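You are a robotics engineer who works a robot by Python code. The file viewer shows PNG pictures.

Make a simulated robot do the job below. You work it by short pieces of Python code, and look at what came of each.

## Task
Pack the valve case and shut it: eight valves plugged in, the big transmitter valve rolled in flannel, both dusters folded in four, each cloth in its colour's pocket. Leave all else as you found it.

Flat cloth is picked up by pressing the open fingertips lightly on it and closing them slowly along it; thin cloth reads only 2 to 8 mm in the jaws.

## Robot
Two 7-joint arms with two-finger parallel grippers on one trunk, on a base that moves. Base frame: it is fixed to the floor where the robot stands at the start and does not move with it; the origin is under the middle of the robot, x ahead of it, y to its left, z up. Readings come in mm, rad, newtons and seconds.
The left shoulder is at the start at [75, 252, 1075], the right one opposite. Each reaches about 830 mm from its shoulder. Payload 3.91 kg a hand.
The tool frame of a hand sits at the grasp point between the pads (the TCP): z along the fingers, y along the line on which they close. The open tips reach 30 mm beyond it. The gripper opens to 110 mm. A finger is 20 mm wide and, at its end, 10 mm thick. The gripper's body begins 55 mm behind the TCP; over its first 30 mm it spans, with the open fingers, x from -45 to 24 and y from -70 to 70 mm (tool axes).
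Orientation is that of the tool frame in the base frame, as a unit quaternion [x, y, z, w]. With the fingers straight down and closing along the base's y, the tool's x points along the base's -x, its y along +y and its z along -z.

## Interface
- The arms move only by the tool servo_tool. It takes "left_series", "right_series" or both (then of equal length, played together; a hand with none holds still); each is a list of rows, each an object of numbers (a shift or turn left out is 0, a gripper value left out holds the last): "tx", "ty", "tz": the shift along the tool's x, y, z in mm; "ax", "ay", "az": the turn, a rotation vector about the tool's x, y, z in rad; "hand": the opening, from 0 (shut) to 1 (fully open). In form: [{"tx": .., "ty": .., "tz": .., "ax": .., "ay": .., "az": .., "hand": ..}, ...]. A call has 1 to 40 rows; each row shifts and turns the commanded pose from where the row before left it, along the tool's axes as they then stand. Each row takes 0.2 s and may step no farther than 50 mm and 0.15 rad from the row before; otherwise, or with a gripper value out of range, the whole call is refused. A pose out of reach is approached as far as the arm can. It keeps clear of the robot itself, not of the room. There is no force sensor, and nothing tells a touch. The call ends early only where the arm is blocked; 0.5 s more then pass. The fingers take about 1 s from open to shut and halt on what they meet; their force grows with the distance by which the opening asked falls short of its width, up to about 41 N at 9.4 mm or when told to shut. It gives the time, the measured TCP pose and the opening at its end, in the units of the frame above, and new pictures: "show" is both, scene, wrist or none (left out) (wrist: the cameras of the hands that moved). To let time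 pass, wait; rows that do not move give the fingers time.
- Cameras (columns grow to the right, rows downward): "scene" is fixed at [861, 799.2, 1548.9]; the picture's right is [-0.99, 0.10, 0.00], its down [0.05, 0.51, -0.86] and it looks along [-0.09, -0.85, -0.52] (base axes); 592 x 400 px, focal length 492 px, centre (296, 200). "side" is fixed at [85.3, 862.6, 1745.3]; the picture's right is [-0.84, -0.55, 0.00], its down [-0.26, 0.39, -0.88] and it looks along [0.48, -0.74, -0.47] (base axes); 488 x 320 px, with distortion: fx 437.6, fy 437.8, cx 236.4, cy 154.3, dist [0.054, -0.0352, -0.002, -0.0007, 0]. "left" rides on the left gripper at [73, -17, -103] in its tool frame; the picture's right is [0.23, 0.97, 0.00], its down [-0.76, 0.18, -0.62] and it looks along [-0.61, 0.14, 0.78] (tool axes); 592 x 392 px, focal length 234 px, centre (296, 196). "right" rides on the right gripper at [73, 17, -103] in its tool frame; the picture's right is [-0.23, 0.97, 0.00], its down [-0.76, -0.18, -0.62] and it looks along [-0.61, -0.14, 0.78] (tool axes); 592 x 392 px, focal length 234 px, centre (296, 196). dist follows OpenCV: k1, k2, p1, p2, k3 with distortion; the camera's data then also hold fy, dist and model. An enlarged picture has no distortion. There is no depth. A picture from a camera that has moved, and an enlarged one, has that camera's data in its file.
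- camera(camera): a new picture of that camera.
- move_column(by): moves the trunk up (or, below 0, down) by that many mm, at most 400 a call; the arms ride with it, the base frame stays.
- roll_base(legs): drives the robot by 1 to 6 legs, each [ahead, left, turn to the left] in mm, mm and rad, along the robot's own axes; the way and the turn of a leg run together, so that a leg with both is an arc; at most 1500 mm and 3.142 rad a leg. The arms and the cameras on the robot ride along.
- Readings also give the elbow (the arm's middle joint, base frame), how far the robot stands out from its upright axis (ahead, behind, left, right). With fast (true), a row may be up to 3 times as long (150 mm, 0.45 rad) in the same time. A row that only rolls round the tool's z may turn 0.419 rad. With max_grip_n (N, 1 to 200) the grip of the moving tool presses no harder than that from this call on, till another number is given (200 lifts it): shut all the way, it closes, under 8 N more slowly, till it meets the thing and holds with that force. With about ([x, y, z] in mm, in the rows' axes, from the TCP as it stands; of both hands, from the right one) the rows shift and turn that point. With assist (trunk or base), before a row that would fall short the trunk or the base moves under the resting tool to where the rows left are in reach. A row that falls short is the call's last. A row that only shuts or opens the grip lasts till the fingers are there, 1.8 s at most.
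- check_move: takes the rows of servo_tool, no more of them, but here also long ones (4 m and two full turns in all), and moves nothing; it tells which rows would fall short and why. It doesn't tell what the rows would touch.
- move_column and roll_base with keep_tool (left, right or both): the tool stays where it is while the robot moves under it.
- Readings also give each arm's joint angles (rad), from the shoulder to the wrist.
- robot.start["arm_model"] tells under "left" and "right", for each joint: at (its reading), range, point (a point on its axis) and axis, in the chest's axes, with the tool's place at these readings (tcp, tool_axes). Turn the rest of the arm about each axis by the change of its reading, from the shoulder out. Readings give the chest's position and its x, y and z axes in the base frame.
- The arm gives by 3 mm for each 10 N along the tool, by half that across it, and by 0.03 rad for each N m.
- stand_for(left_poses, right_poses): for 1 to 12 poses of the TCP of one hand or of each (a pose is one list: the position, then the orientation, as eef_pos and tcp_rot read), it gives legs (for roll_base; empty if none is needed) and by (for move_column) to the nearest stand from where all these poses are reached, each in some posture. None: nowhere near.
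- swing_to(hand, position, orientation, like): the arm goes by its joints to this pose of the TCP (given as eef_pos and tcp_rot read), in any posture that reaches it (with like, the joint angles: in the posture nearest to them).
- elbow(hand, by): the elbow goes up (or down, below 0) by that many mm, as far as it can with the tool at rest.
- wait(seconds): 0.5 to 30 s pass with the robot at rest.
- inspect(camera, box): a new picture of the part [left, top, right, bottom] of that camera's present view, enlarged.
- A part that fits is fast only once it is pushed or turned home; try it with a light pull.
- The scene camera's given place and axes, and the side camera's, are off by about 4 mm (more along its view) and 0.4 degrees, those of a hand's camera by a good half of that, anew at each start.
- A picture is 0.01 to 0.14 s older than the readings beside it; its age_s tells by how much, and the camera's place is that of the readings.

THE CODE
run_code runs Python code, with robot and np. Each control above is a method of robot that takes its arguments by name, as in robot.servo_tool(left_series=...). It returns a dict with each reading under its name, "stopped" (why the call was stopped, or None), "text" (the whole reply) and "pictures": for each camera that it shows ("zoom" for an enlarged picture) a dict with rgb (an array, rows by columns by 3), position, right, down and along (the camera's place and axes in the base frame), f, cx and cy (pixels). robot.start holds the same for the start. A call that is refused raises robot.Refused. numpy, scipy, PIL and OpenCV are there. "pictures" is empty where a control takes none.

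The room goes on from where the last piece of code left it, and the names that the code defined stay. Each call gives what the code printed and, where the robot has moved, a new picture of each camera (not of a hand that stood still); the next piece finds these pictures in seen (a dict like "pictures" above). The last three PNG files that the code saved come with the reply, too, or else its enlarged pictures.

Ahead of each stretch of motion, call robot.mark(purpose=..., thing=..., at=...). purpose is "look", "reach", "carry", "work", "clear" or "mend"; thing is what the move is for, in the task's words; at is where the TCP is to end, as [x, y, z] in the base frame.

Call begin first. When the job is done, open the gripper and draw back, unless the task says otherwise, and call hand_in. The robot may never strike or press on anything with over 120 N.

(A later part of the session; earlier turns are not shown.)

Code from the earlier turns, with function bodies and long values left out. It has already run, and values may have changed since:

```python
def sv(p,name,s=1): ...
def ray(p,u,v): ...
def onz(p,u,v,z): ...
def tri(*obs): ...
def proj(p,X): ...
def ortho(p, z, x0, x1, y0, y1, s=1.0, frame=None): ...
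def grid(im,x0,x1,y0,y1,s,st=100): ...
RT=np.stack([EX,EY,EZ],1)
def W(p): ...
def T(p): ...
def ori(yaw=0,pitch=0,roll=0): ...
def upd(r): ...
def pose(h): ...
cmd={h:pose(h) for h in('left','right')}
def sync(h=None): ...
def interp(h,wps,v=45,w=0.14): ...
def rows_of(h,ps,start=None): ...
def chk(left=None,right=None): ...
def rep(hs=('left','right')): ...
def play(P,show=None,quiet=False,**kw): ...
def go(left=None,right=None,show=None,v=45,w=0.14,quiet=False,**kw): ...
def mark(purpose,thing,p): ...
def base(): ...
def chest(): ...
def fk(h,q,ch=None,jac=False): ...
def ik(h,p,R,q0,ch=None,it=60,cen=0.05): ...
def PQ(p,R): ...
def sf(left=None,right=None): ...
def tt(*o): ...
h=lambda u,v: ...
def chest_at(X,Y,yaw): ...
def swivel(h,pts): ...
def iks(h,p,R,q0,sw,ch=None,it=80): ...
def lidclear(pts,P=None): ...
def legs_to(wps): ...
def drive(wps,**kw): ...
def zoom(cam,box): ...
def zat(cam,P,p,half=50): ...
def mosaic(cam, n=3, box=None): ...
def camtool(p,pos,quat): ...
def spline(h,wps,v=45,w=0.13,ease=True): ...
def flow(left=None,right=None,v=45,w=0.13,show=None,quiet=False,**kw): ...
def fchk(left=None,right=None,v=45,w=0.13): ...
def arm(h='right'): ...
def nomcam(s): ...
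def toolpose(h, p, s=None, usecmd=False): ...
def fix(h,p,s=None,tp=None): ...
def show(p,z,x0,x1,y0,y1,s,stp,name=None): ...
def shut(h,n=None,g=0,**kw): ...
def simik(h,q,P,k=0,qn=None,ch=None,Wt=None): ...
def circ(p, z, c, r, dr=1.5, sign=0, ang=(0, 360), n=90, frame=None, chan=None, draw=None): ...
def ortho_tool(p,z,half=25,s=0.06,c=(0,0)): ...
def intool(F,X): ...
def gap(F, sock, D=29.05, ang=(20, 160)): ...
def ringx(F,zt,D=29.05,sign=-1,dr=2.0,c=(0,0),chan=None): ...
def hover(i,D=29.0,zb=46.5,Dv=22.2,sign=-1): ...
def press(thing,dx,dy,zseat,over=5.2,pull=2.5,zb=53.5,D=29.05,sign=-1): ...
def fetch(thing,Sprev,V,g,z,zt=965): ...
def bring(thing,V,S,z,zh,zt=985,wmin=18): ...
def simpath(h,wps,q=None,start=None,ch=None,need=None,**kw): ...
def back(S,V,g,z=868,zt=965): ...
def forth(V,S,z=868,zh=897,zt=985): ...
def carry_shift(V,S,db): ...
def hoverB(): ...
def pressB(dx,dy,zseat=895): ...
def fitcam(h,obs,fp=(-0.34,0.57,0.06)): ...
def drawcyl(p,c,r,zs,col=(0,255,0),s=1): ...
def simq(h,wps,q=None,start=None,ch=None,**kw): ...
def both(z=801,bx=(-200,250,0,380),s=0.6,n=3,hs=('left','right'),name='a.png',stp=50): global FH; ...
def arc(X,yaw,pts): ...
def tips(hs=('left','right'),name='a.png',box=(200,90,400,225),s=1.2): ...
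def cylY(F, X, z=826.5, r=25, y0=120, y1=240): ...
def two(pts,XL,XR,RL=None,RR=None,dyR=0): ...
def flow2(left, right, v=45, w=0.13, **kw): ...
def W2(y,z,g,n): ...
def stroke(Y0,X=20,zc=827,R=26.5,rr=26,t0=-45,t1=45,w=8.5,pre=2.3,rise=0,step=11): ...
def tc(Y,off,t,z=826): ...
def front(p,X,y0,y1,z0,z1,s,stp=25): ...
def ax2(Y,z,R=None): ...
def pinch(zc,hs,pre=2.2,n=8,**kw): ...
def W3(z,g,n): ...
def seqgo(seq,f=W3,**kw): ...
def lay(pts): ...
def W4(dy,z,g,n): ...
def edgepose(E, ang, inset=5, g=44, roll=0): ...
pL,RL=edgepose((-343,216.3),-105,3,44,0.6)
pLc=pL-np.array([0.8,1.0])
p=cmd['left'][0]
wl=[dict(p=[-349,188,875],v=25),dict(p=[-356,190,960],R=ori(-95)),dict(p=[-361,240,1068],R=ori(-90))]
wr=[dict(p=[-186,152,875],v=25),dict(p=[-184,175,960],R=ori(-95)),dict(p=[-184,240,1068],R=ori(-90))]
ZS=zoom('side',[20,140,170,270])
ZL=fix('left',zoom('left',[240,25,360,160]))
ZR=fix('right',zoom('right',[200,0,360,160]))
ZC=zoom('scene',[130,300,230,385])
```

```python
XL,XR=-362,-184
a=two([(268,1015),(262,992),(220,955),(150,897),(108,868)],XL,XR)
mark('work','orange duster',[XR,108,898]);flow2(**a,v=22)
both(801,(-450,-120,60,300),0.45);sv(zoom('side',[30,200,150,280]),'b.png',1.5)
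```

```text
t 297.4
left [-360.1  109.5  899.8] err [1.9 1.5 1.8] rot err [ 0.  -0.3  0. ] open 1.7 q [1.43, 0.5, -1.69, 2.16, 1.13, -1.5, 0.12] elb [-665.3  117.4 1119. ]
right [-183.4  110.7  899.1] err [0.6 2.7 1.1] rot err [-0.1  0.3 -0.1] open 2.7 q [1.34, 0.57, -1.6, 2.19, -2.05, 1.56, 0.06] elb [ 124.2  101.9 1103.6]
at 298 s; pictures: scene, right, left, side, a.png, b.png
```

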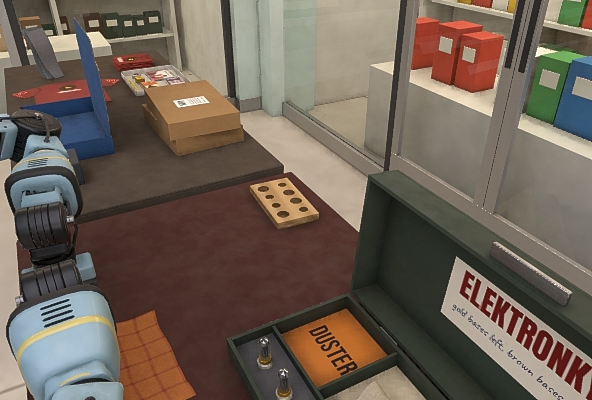

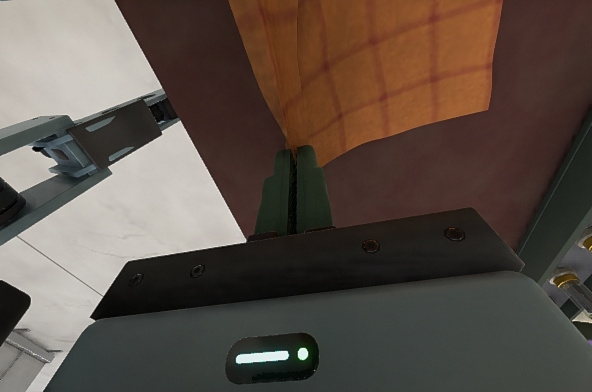

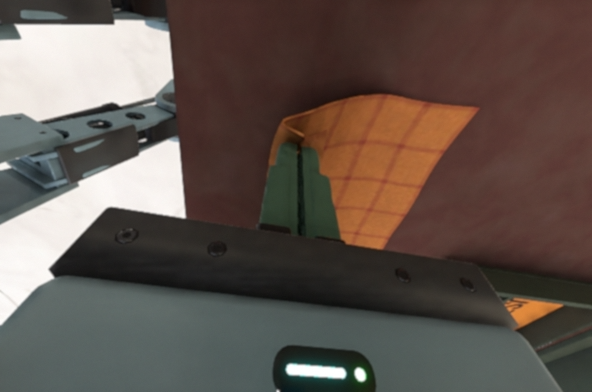

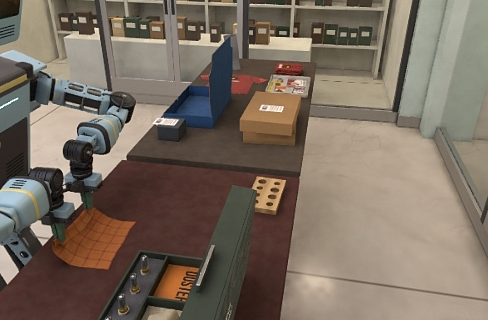

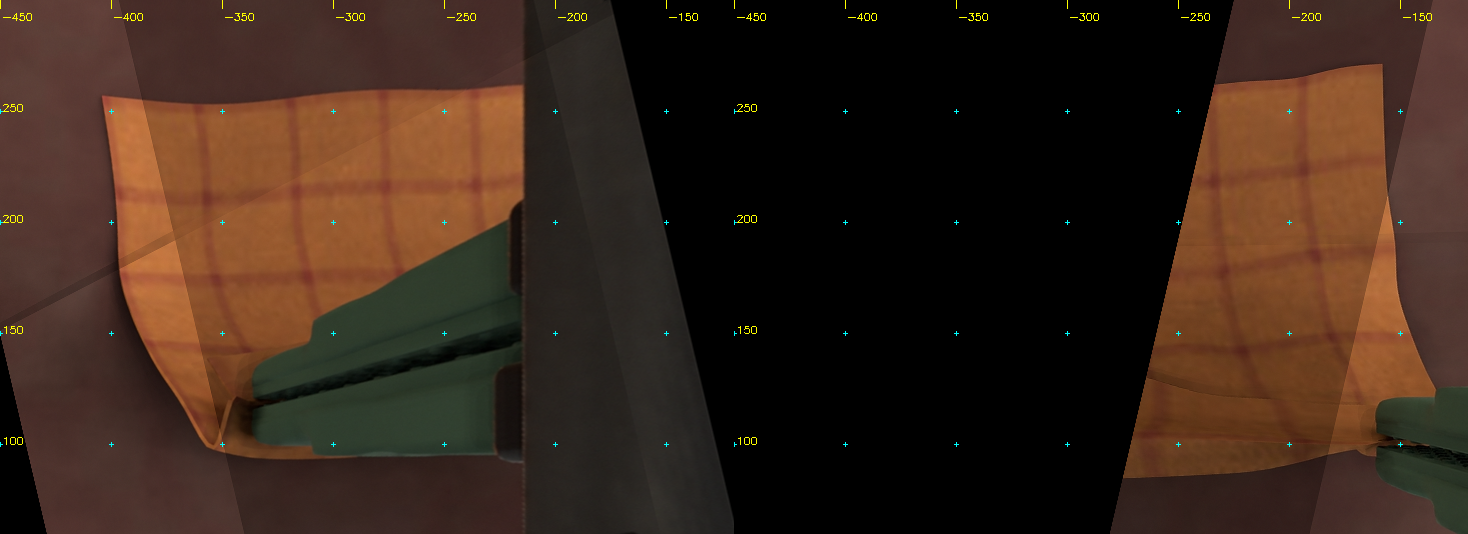

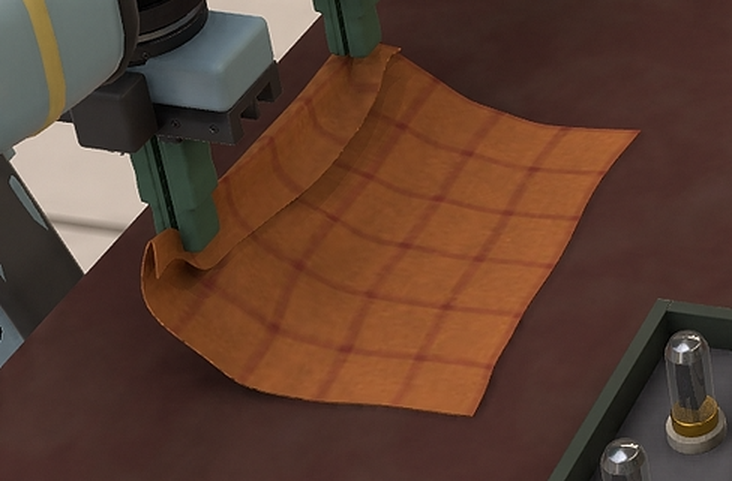

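```python
rep()
print(base())
z=zoom('side',[20,180,170,300])
```

```text
left [-360.1  109.5  899.8] err [1.9 1.5 1.8] rot err [ 0.  -0.3  0. ] open 1.7 q [1.43, 0.5, -1.69, 2.16, 1.13, -1.5, 0.12] elb [-665.3  117.4 1119. ]
right [-183.4  110.7  899.1] err [0.6 2.7 1.1] rot err [-0.1  0.3 -0.1] open 2.7 q [1.34, 0.57, -1.6, 2.19, -2.05, 1.56, 0.06] elb [ 124.2  101.9 1103.6]
[-283.1 -188.9   -0. ]
at 298 s; pictures: 973_zoom.png
```

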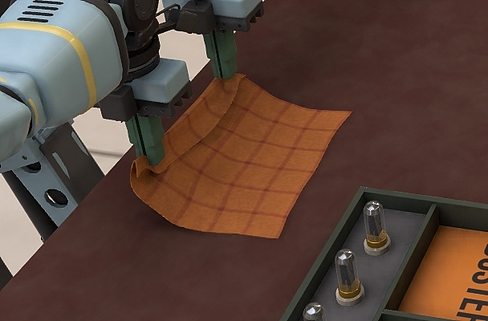

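```python
Lp=fix('left',mosaic('left',2,(0,0,592,392)));Rp=fix('right',mosaic('right',2,(0,0,592,392)))
sv(Lp['rgb'],'a.png',1);sv(Rp['rgb'],'b.png',1)
z=zoom('side',[45,200,145,275]);sv(z['rgb'],'c.png',2)
```

```text
at 298 s; pictures: a.png, b.png, c.png
```

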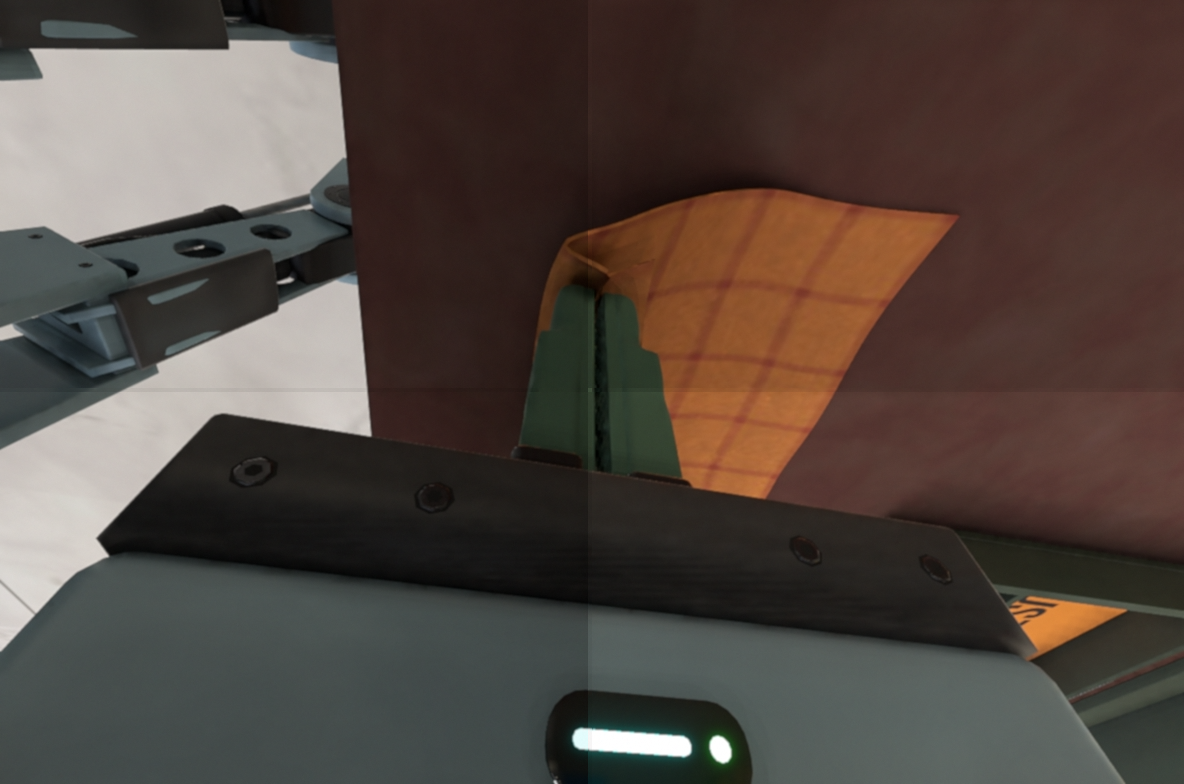

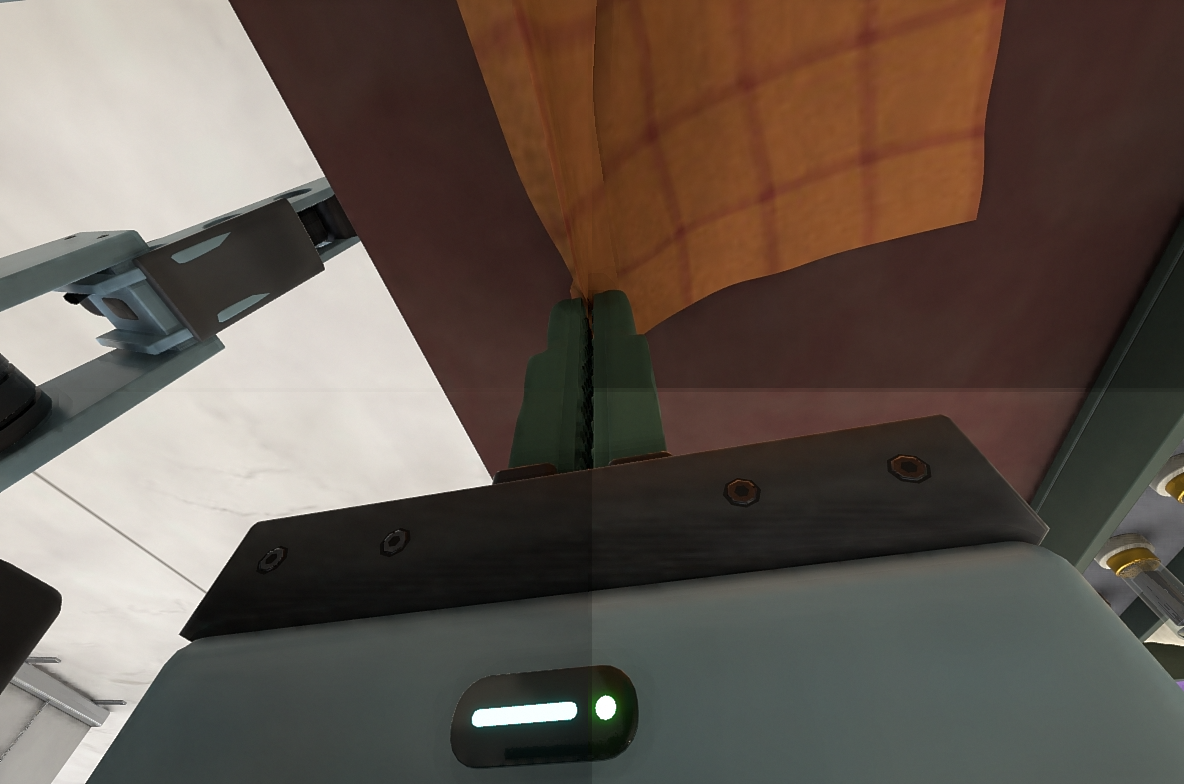

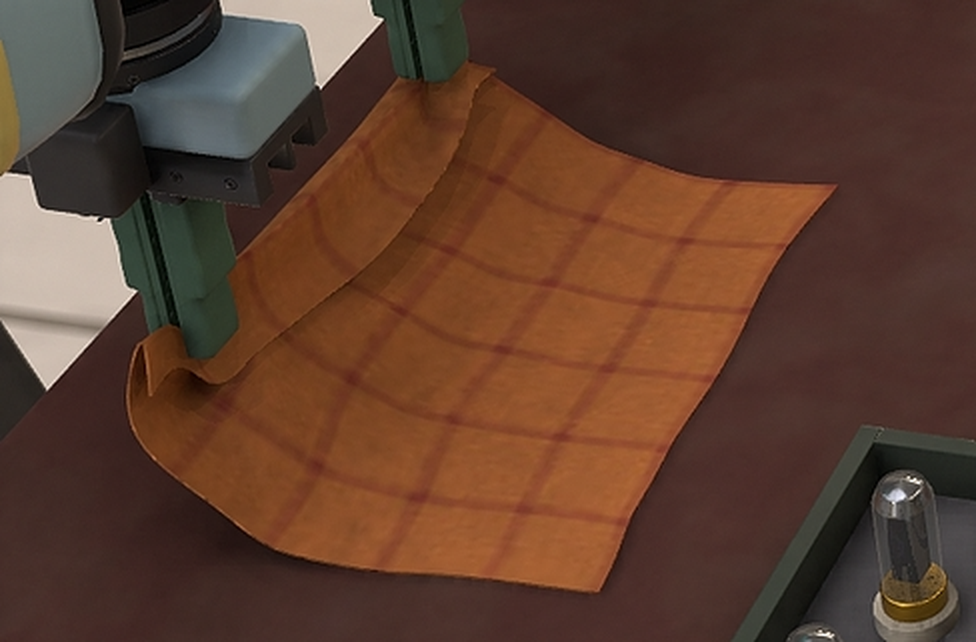

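```python
mark('work','orange duster',[-362,200,868])
a=two([(140,864),(175,852),(200,838)],-362,-184)
for i,w in enumerate(a['right']): w['p'][1]+=[4,8,10][i]
flow2(a['left'],a['right'],v=14)
both(801,(-450,-110,70,320),0.5,stp=25)
z=zoom('side',[45,205,145,280]);sv(z['rgb'],'c.png',2)
```

```text
t 299.8
left [-359.7  203.   869.9] err [2.3 3.  1.9] rot err [-0.1 -0.3  0. ] open 1.7 q [1.44, 0.46, -1.68, 1.81, 1.19, -1.4, -0.16] elb [-650.4  126.8 1122.3]
right [-184.5  211.7  868.2] err [-0.5  1.7  0.2] rot err [-0.3  0.2 -0.1] open 2.7 q [1.36, 0.5, -1.57, 1.8, -1.99, 1.45, -0.24] elb [ 104.9  110.4 1106.3]
at 300 s; pictures: scene, right, left, side, a.png, c.png
```

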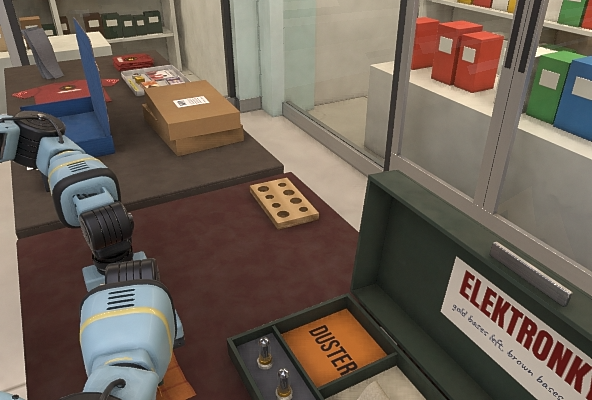

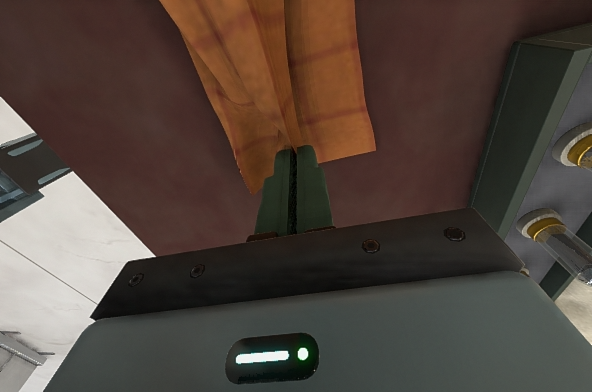

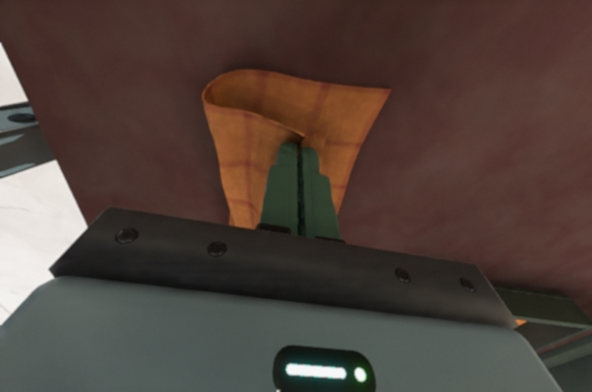

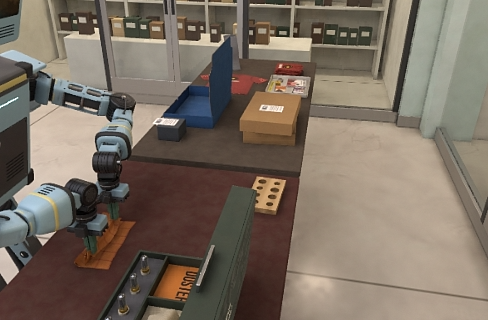

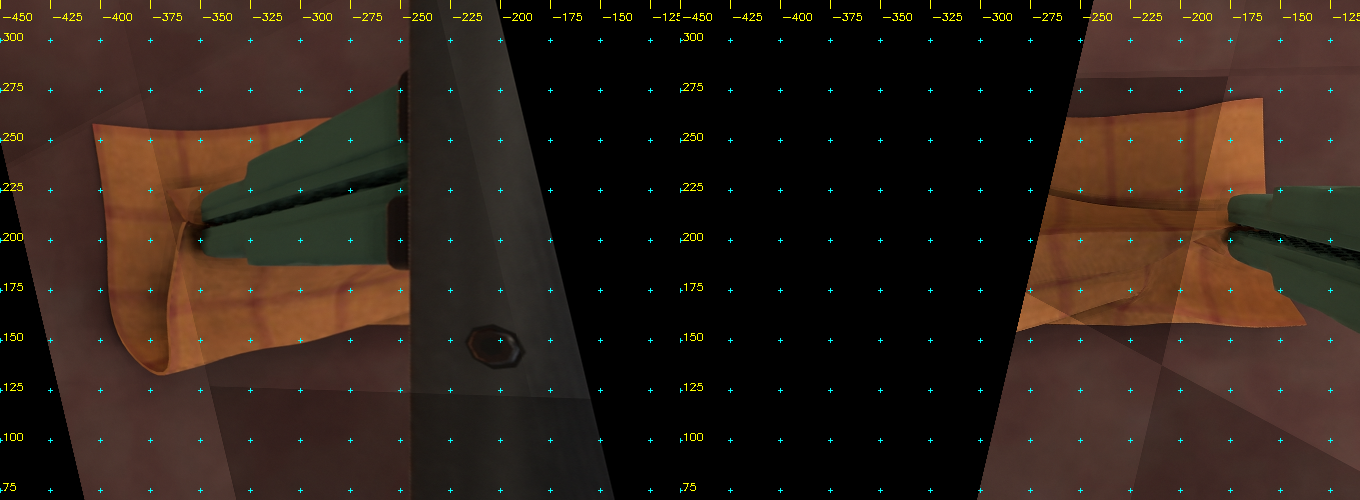

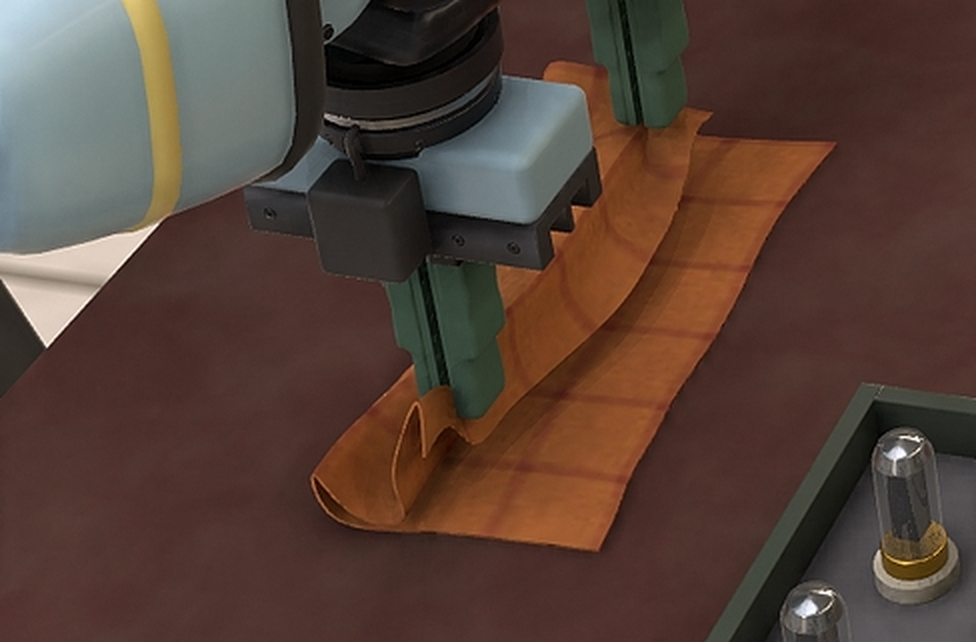

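```python
ZS=zoom('side',[45,205,145,280])
Lz=fix('left',zoom('left',[240,80,360,180]));sv(Lz['rgb'],'a.png',1.5)
Rz=fix('right',zoom('right',[200,60,400,210]));sv(Rz['rgb'],'b.png',1.5)
print(Lz['rgb'].shape,Rz['rgb'].shape,ZS['rgb'].shape)
for (u,v) in [(836,142),(601,550)]:
    print(T(onz(ZS,u/2,v/2,801)))
```

```text
(392, 592, 3) (392, 592, 3) (321, 488, 3)
[-401.6  257.4  801. ]
[-156.5  271.9  801. ]
at 300 s; pictures: a.png, b.png
```

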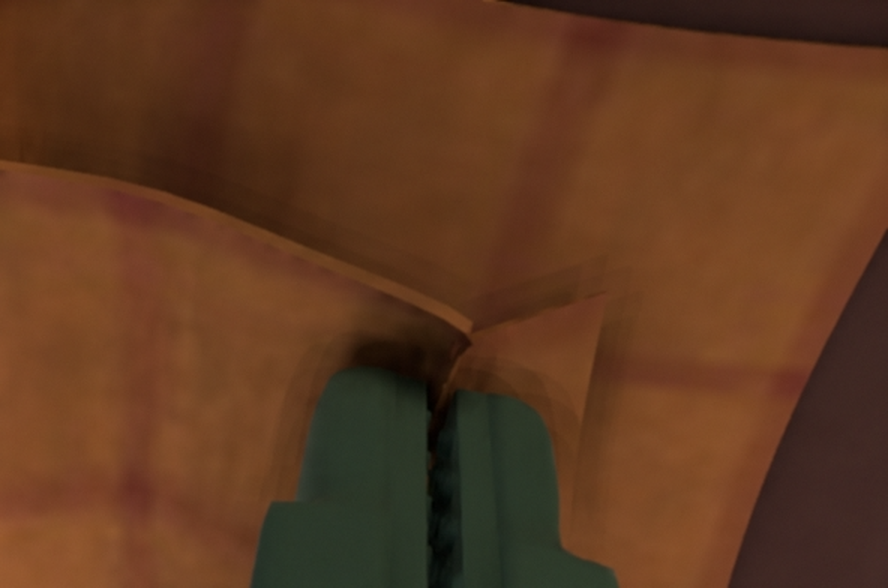

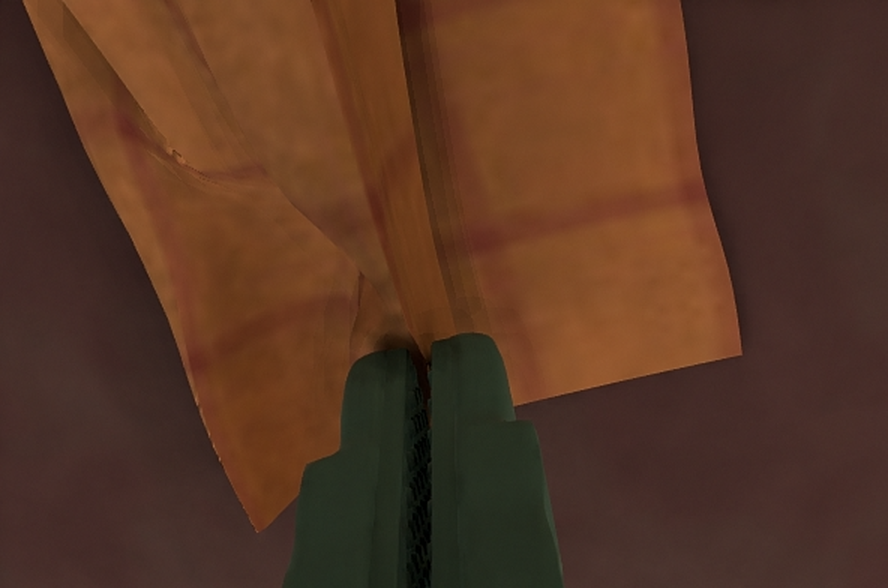

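```python
print(tt((ZS,712/2,113/2),(Lz,607/1.5,293/1.5)))
# right edge: intersect side rays with planes X=const
def onX(p,u,v,X):
    o,d=ray(p,u,v);o=T(o);d=RT.T@d
    return o+d*(X-o[0])/d[0]
for X in(-160,-155,-150):
    print(X,[onX(ZS,u/2,v/2,X).round(0) for u,v in[(425,458),(418,403),(398,521),(312,478)]])
print(tt((ZS,312/2,478/2),(Rz,257/1.5,530/1.5)))
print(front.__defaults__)
sv(front(ZS,-153,120,300,790,890,0.25,10),'a.png')
```

```text
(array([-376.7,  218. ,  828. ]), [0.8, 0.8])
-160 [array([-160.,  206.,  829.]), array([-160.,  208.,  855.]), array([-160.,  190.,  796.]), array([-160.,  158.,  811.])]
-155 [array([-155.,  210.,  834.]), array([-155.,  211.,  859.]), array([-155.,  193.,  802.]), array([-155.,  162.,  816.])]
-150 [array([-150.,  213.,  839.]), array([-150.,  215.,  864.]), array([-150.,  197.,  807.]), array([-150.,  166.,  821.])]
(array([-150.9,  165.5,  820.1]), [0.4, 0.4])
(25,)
at 300 s; pictures: a.png
```

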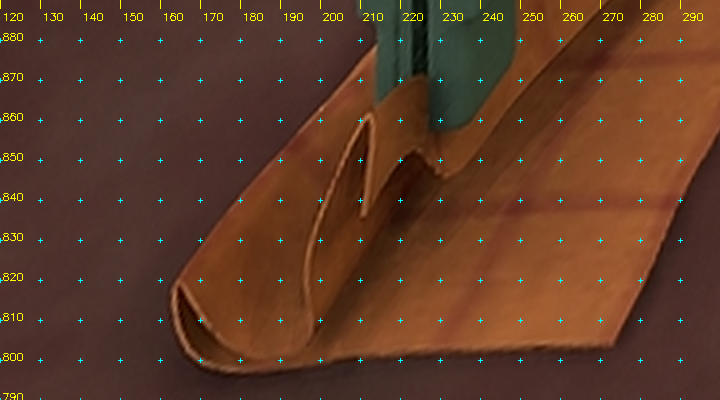

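```python
mark('work','orange duster',[-381,214,852])
flow2([dict(p=[-375,214,864]),dict(p=[-381,217,855])],[dict(p=[-184,224,864]),dict(p=[-184,227,855])],v=8)
both(801,(-450,-110,70,320),0.5,stp=25)
z=zoom('side',[45,205,145,280]);sv(z['rgb'],'c.png',2)
```

```text
t 301.3
left [-372.3  219.2  858.7] err [8.7 2.2 3.7] rot err [ 0.1 -1.4 -0.1] open 1.7 q [1.42, 0.48, -1.67, 1.76, 1.19, -1.35, -0.24] elb [-662.   119.7 1120.6]
right [-190.3  227.8  857.4] err [-6.3  0.8  2.4] rot err [-0.2  1.1  0.3] open 2.7 q [1.35, 0.47, -1.57, 1.72, -1.99, 1.41, -0.3] elb [  96.   114.7 1103.3]
at 301 s; pictures: scene, right, left, side, a.png, c.png
```

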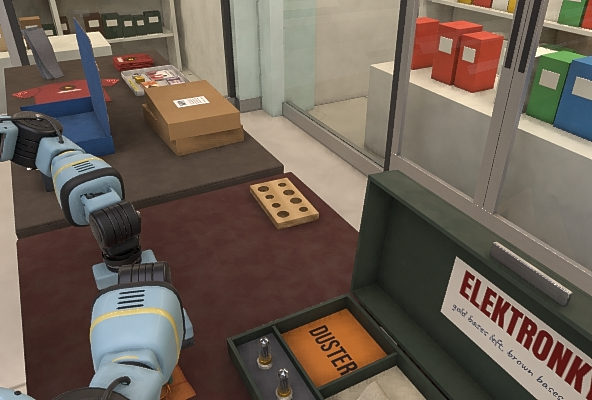

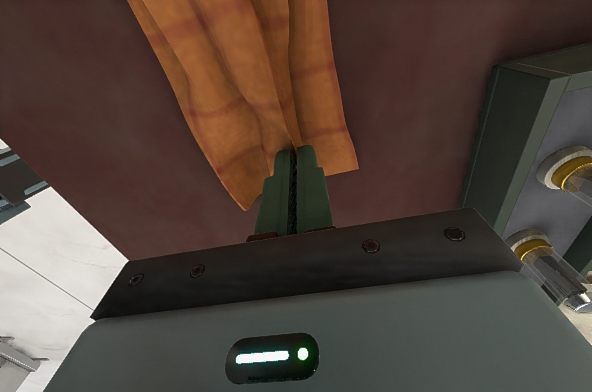

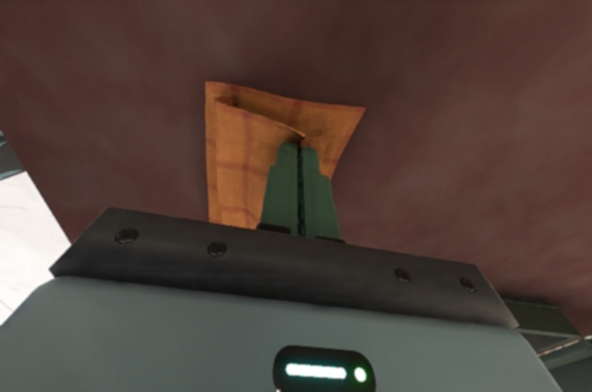

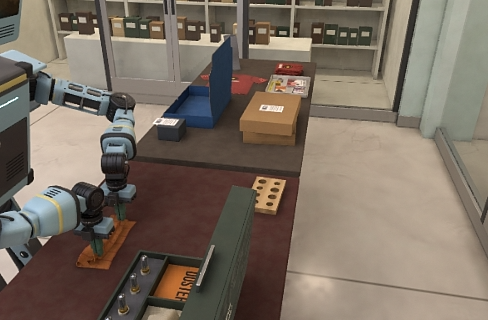

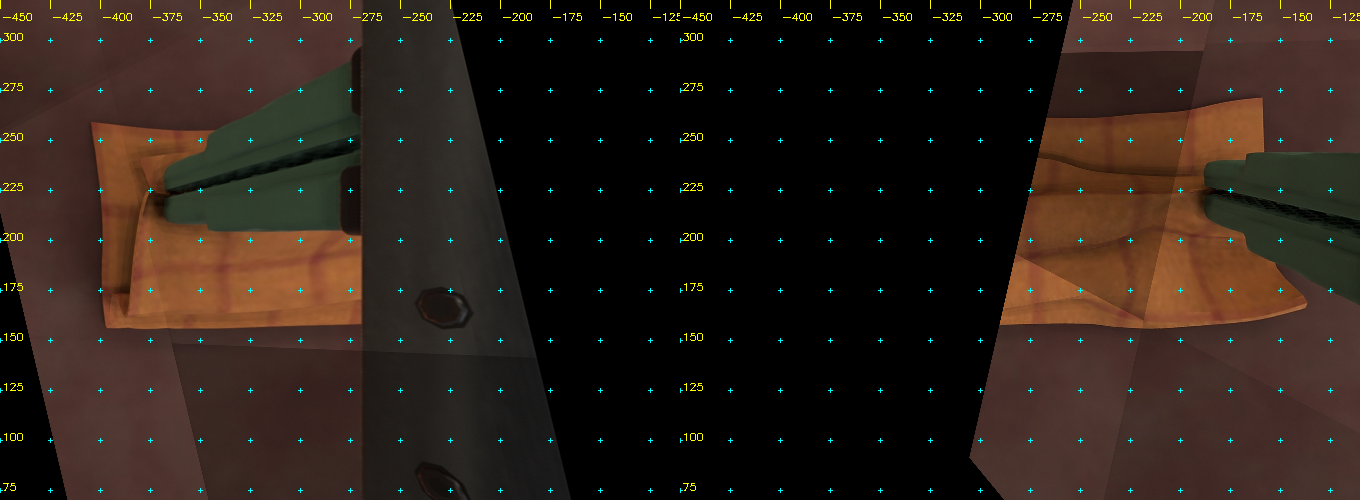

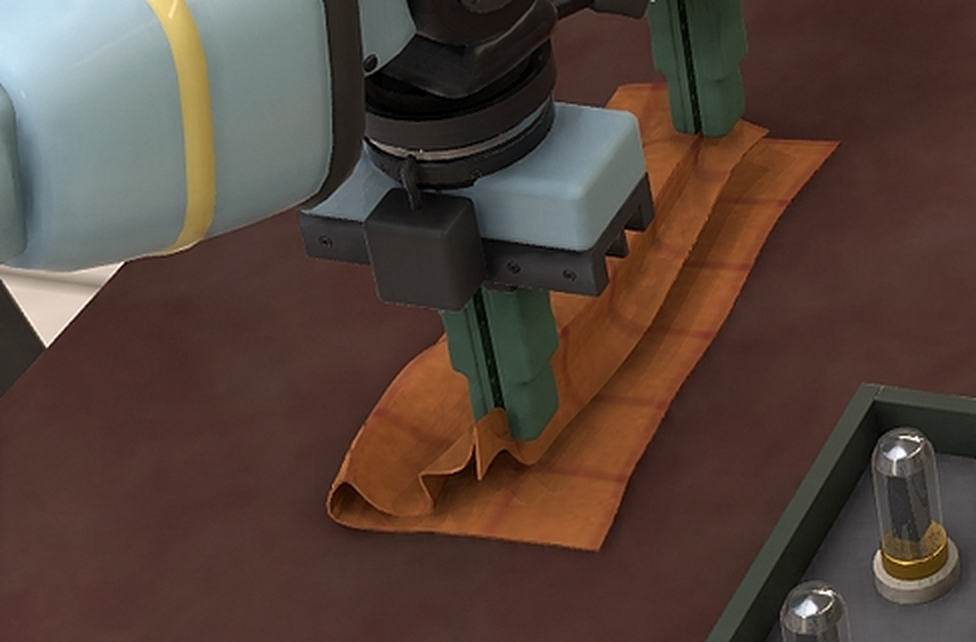

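```python
mark('mend','orange duster',[-382,92,860])
L=[dict(p=[-381,205,866]),dict(p=[-381,160,895]),dict(p=[-380,110,897]),dict(p=[-379,85,875]),dict(p=[-379,84,860])]
Rr=[dict(p=[w['p'][0]+177,w['p'][1]+10,w['p'][2]]) for w in L]
flow2(L,Rr,v=16)
both(801,(-450,-110,30,300),0.5,stp=25)
z=zoom('side',[35,200,140,280]);sv(z['rgb'],'c.png',2)
```

```text
t 304.4
left [-378.3   87.1  862.8] err [0.7 3.1 2.8] rot err [0.  0.  0.3] open 1.7 q [1.35, 0.55, -1.76, 2.19, 1.01, -1.46, 0.14] elb [-682.   100.2 1100.9]
right [-202.2   96.4  861.5] err [-0.2  2.4  1.5] rot err [-0.1  0.1 -0.1] open 2.7 q [1.28, 0.5, -1.67, 2.13, -2.14, 1.52, 0.09] elb [ 104.9   96.5 1080.2]
at 304 s; pictures: scene, right, left, side, a.png, c.png
```

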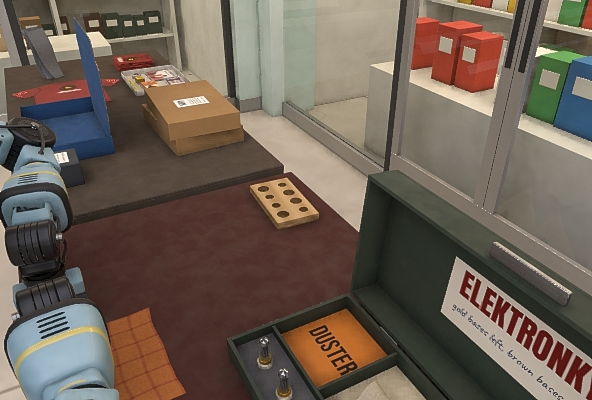

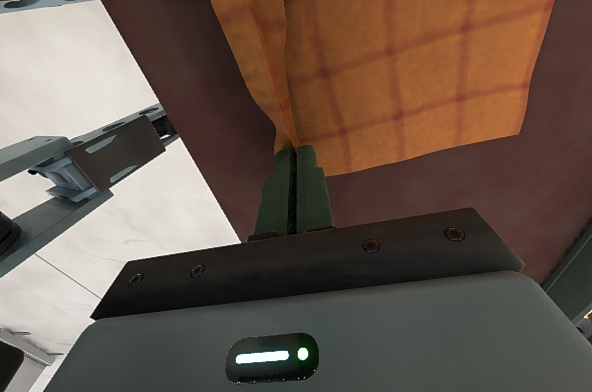

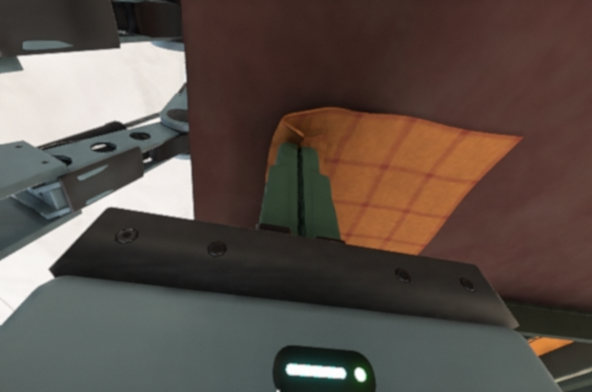

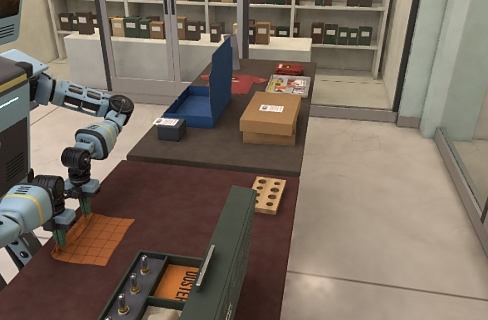

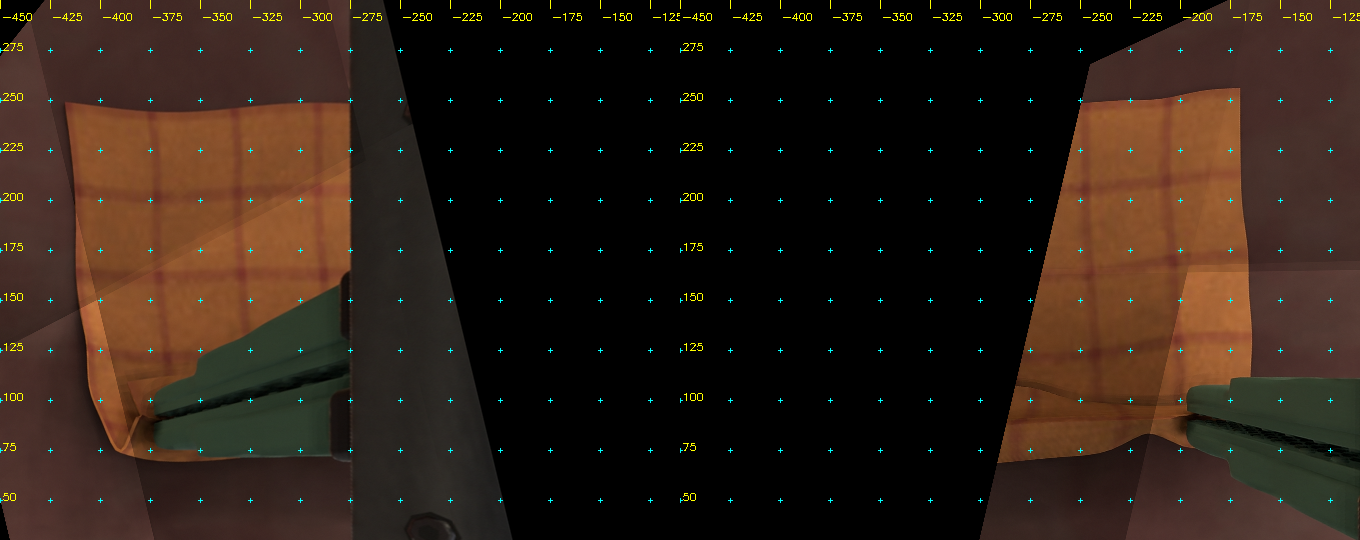

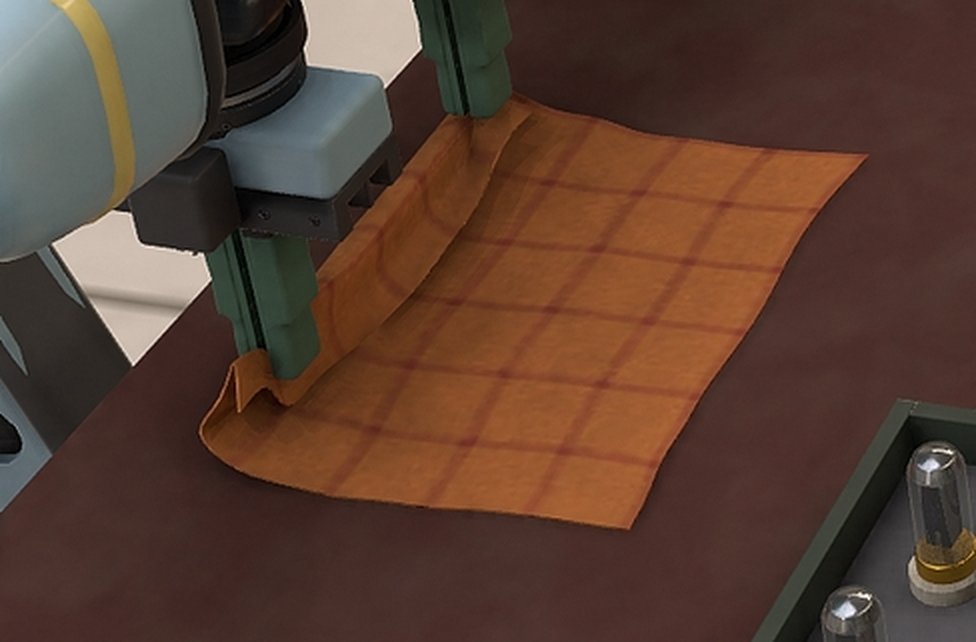

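```python
mark('work','orange duster',[-390,205,856])
L=[dict(p=[-381,110,857]),dict(p=[-386,160,856]),dict(p=[-390,205,856])]
Rr=[dict(p=[w['p'][0]+177,w['p'][1]+7,w['p'][2]+1]) for w in L]
flow2(L,Rr,v=12)
both(801,(-450,-110,70,300),0.5,stp=25)
z=zoom('side',[45,205,145,280]);sv(z['rgb'],'c.png',2)
```

```text
t 307.2
left [-387.   206.6  858.5] err [3.  1.6 2.5] rot err [-0.1 -0.1  0.1] open 1.7 q [1.43, 0.52, -1.69, 1.81, 1.18, -1.36, -0.22] elb [-674.   120.1 1121.3]
right [-212.3  213.8  857.6] err [0.7 1.8 0.6] rot err [-0.1  0.2 -0.1] open 2.7 q [1.35, 0.41, -1.59, 1.73, -2.01, 1.44, -0.22] elb [  74.   124.7 1101.6]
at 307 s; pictures: scene, right, left, side, a.png, c.png
```

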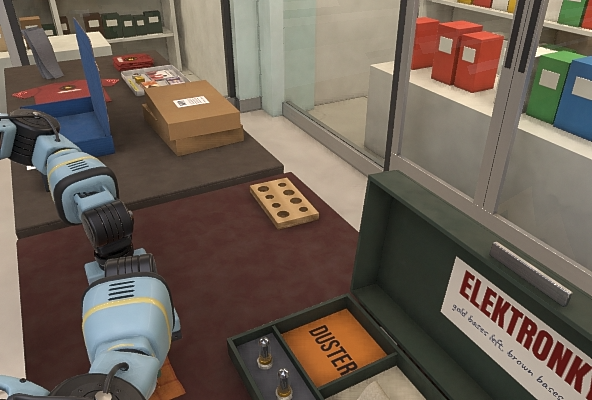

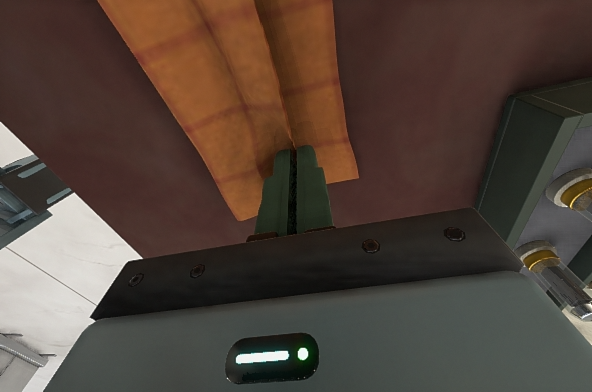

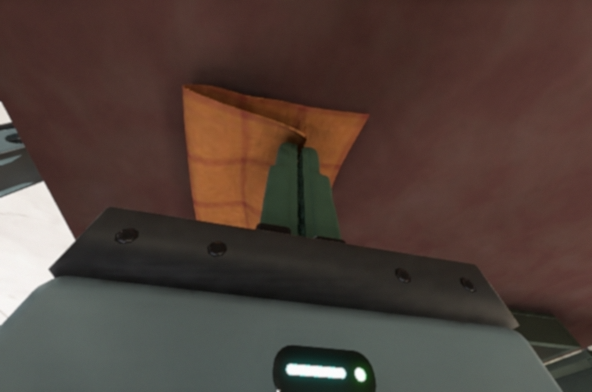

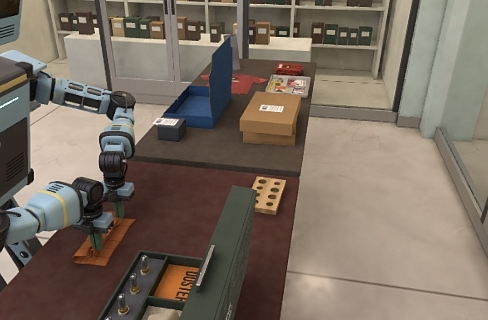

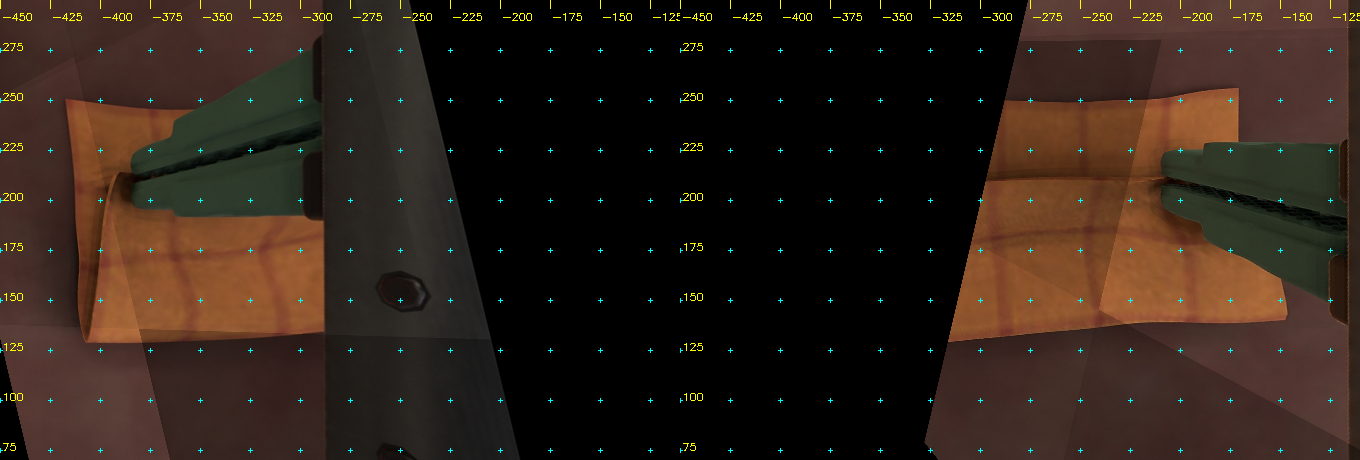

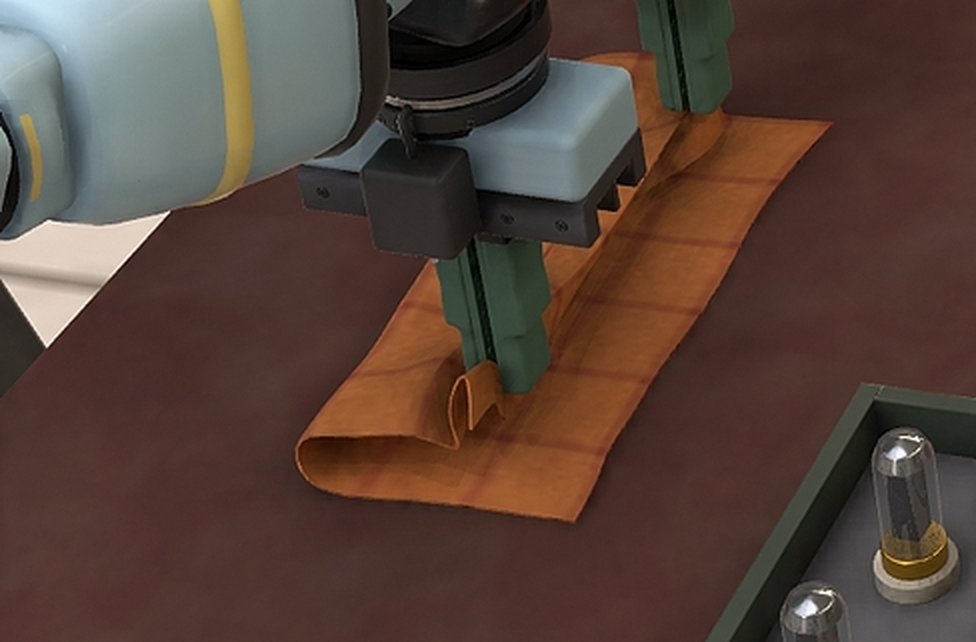

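```python
def tipw(X,Y,z,roll=0,yaw=-90,pitch=0,**k):
    R=ori(yaw,pitch,roll);return dict(p=np.array([X,Y,z])-30*R[:,2],R=R,**k)
print(ori(-90,0,-25)[:,2])
mark('work','orange duster',[-392,190,870])
pts=[(202,840,-12),(202,843,-25)]
L=[tipw(-392,y,z,r) for y,z,r in pts];Rr=[tipw(-215,y+7,z+1,r) for y,z,r in pts]
print(fchk(left=L,right=Rr))
flow2(L,Rr,v=10,w=0.09)
tips()
z=zoom('side',[45,205,145,280]);sv(z['rgb'],'c.png',2)
```

```text
[-0.   0.4 -0.9]
5 rows: every row is in reach
True
t 309.0
left [-391.7  190.6  870.6] err [0.3 1.3 0.4] rot err [ 0.1 -0.1 -0.1] open 1.7 q [1.41, 0.58, -1.81, 2.13, 0.6, -1.42, 0.14] elb [-688.5  104.8 1115.8]
right [-213.8  197.2  871.9] err [1.2 0.9 0.7] rot err [-0.1  0.5  0.1] open 2.1 q [1.36, 0.46, -1.73, 2.04, -2.53, 1.48, 0.12] elb [  90.6  115.4 1096.3]
at 309 s; pictures: scene, right, left, side, a.png, c.png
```

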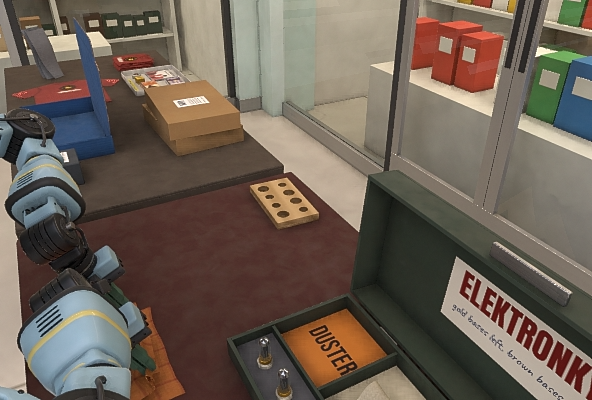

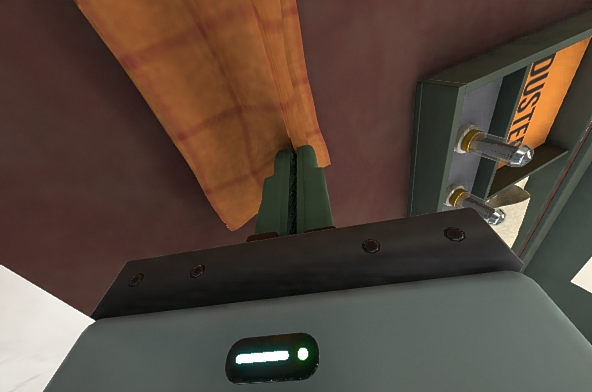

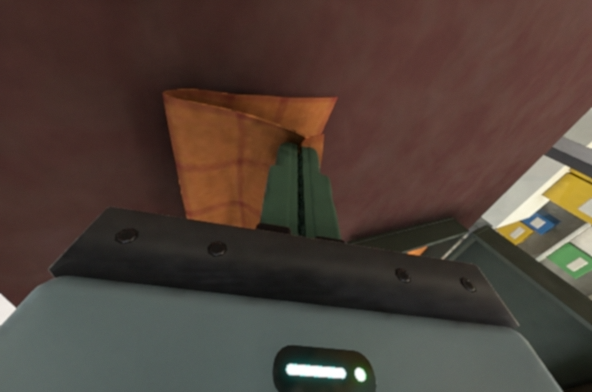

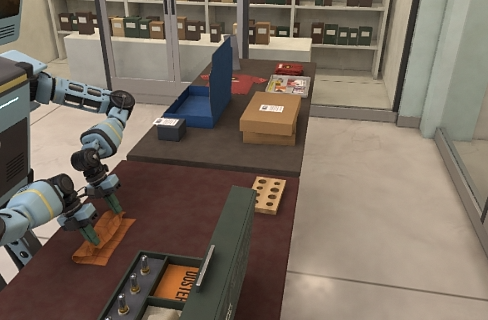

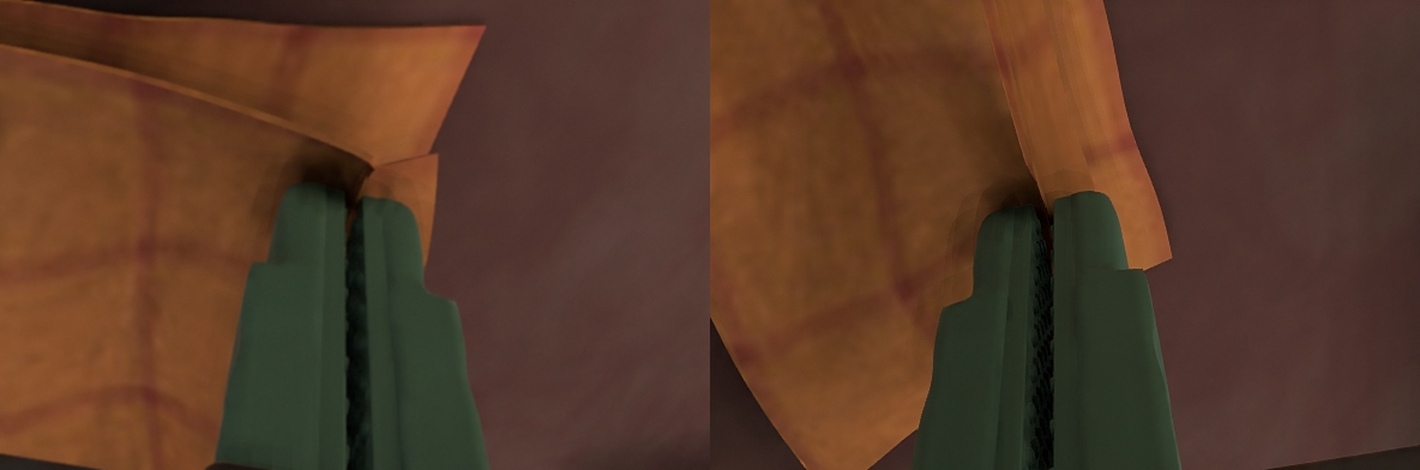

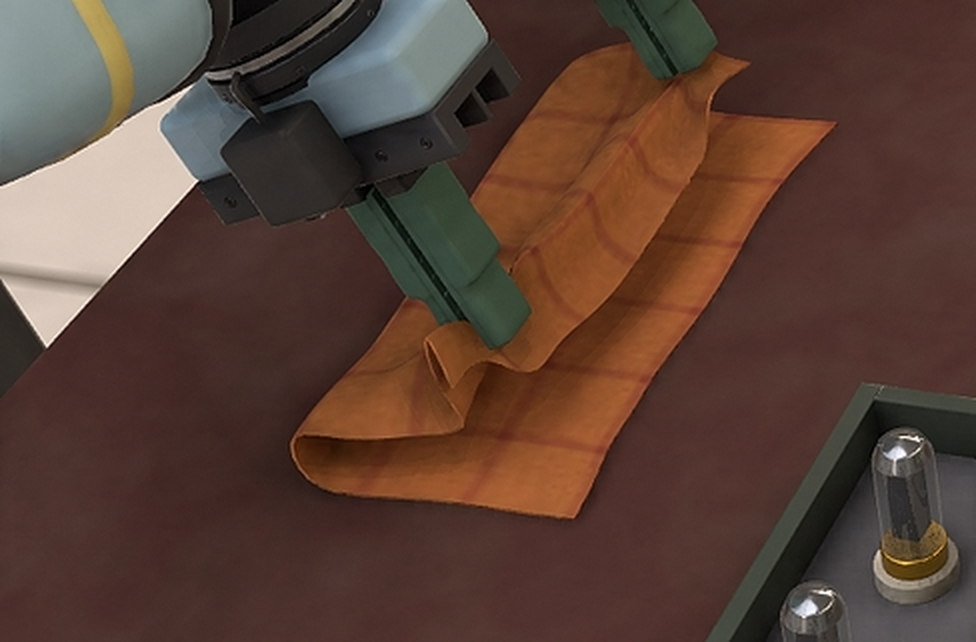

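```python
mark('work','orange duster',[-393,208,836])
pts=[(207,828,-25),(208,815,-20),(208,805.5,0)]
L=[tipw(-393,y,z,r) for y,z,r in pts];Rr=[tipw(-216,y+8,z+1,r) for y,z,r in pts]
flow2(L,Rr,v=8,w=0.09)
both(803,(-450,-110,70,300),0.5,stp=25)
z=zoom('side',[45,205,145,280]);sv(z['rgb'],'c.png',2)
```

```text
t 311.2
left [-390.   209.6  837. ] err [3.  1.6 1.5] rot err [ 0.3  0.2 -0.3] open 1.7 q [1.42, 0.51, -1.74, 1.78, 1.15, -1.31, -0.22] elb [-670.7  115.9 1121.5]
right [-215.2  218.   836.5] err [0.8 2.  0. ] rot err [0.3 0.  0.3] open 2.1 q [1.35, 0.39, -1.63, 1.68, -2.02, 1.39, -0.23] elb [  69.8  120.6 1096.7]
at 311 s; pictures: scene, right, left, side, a.png, c.png
```

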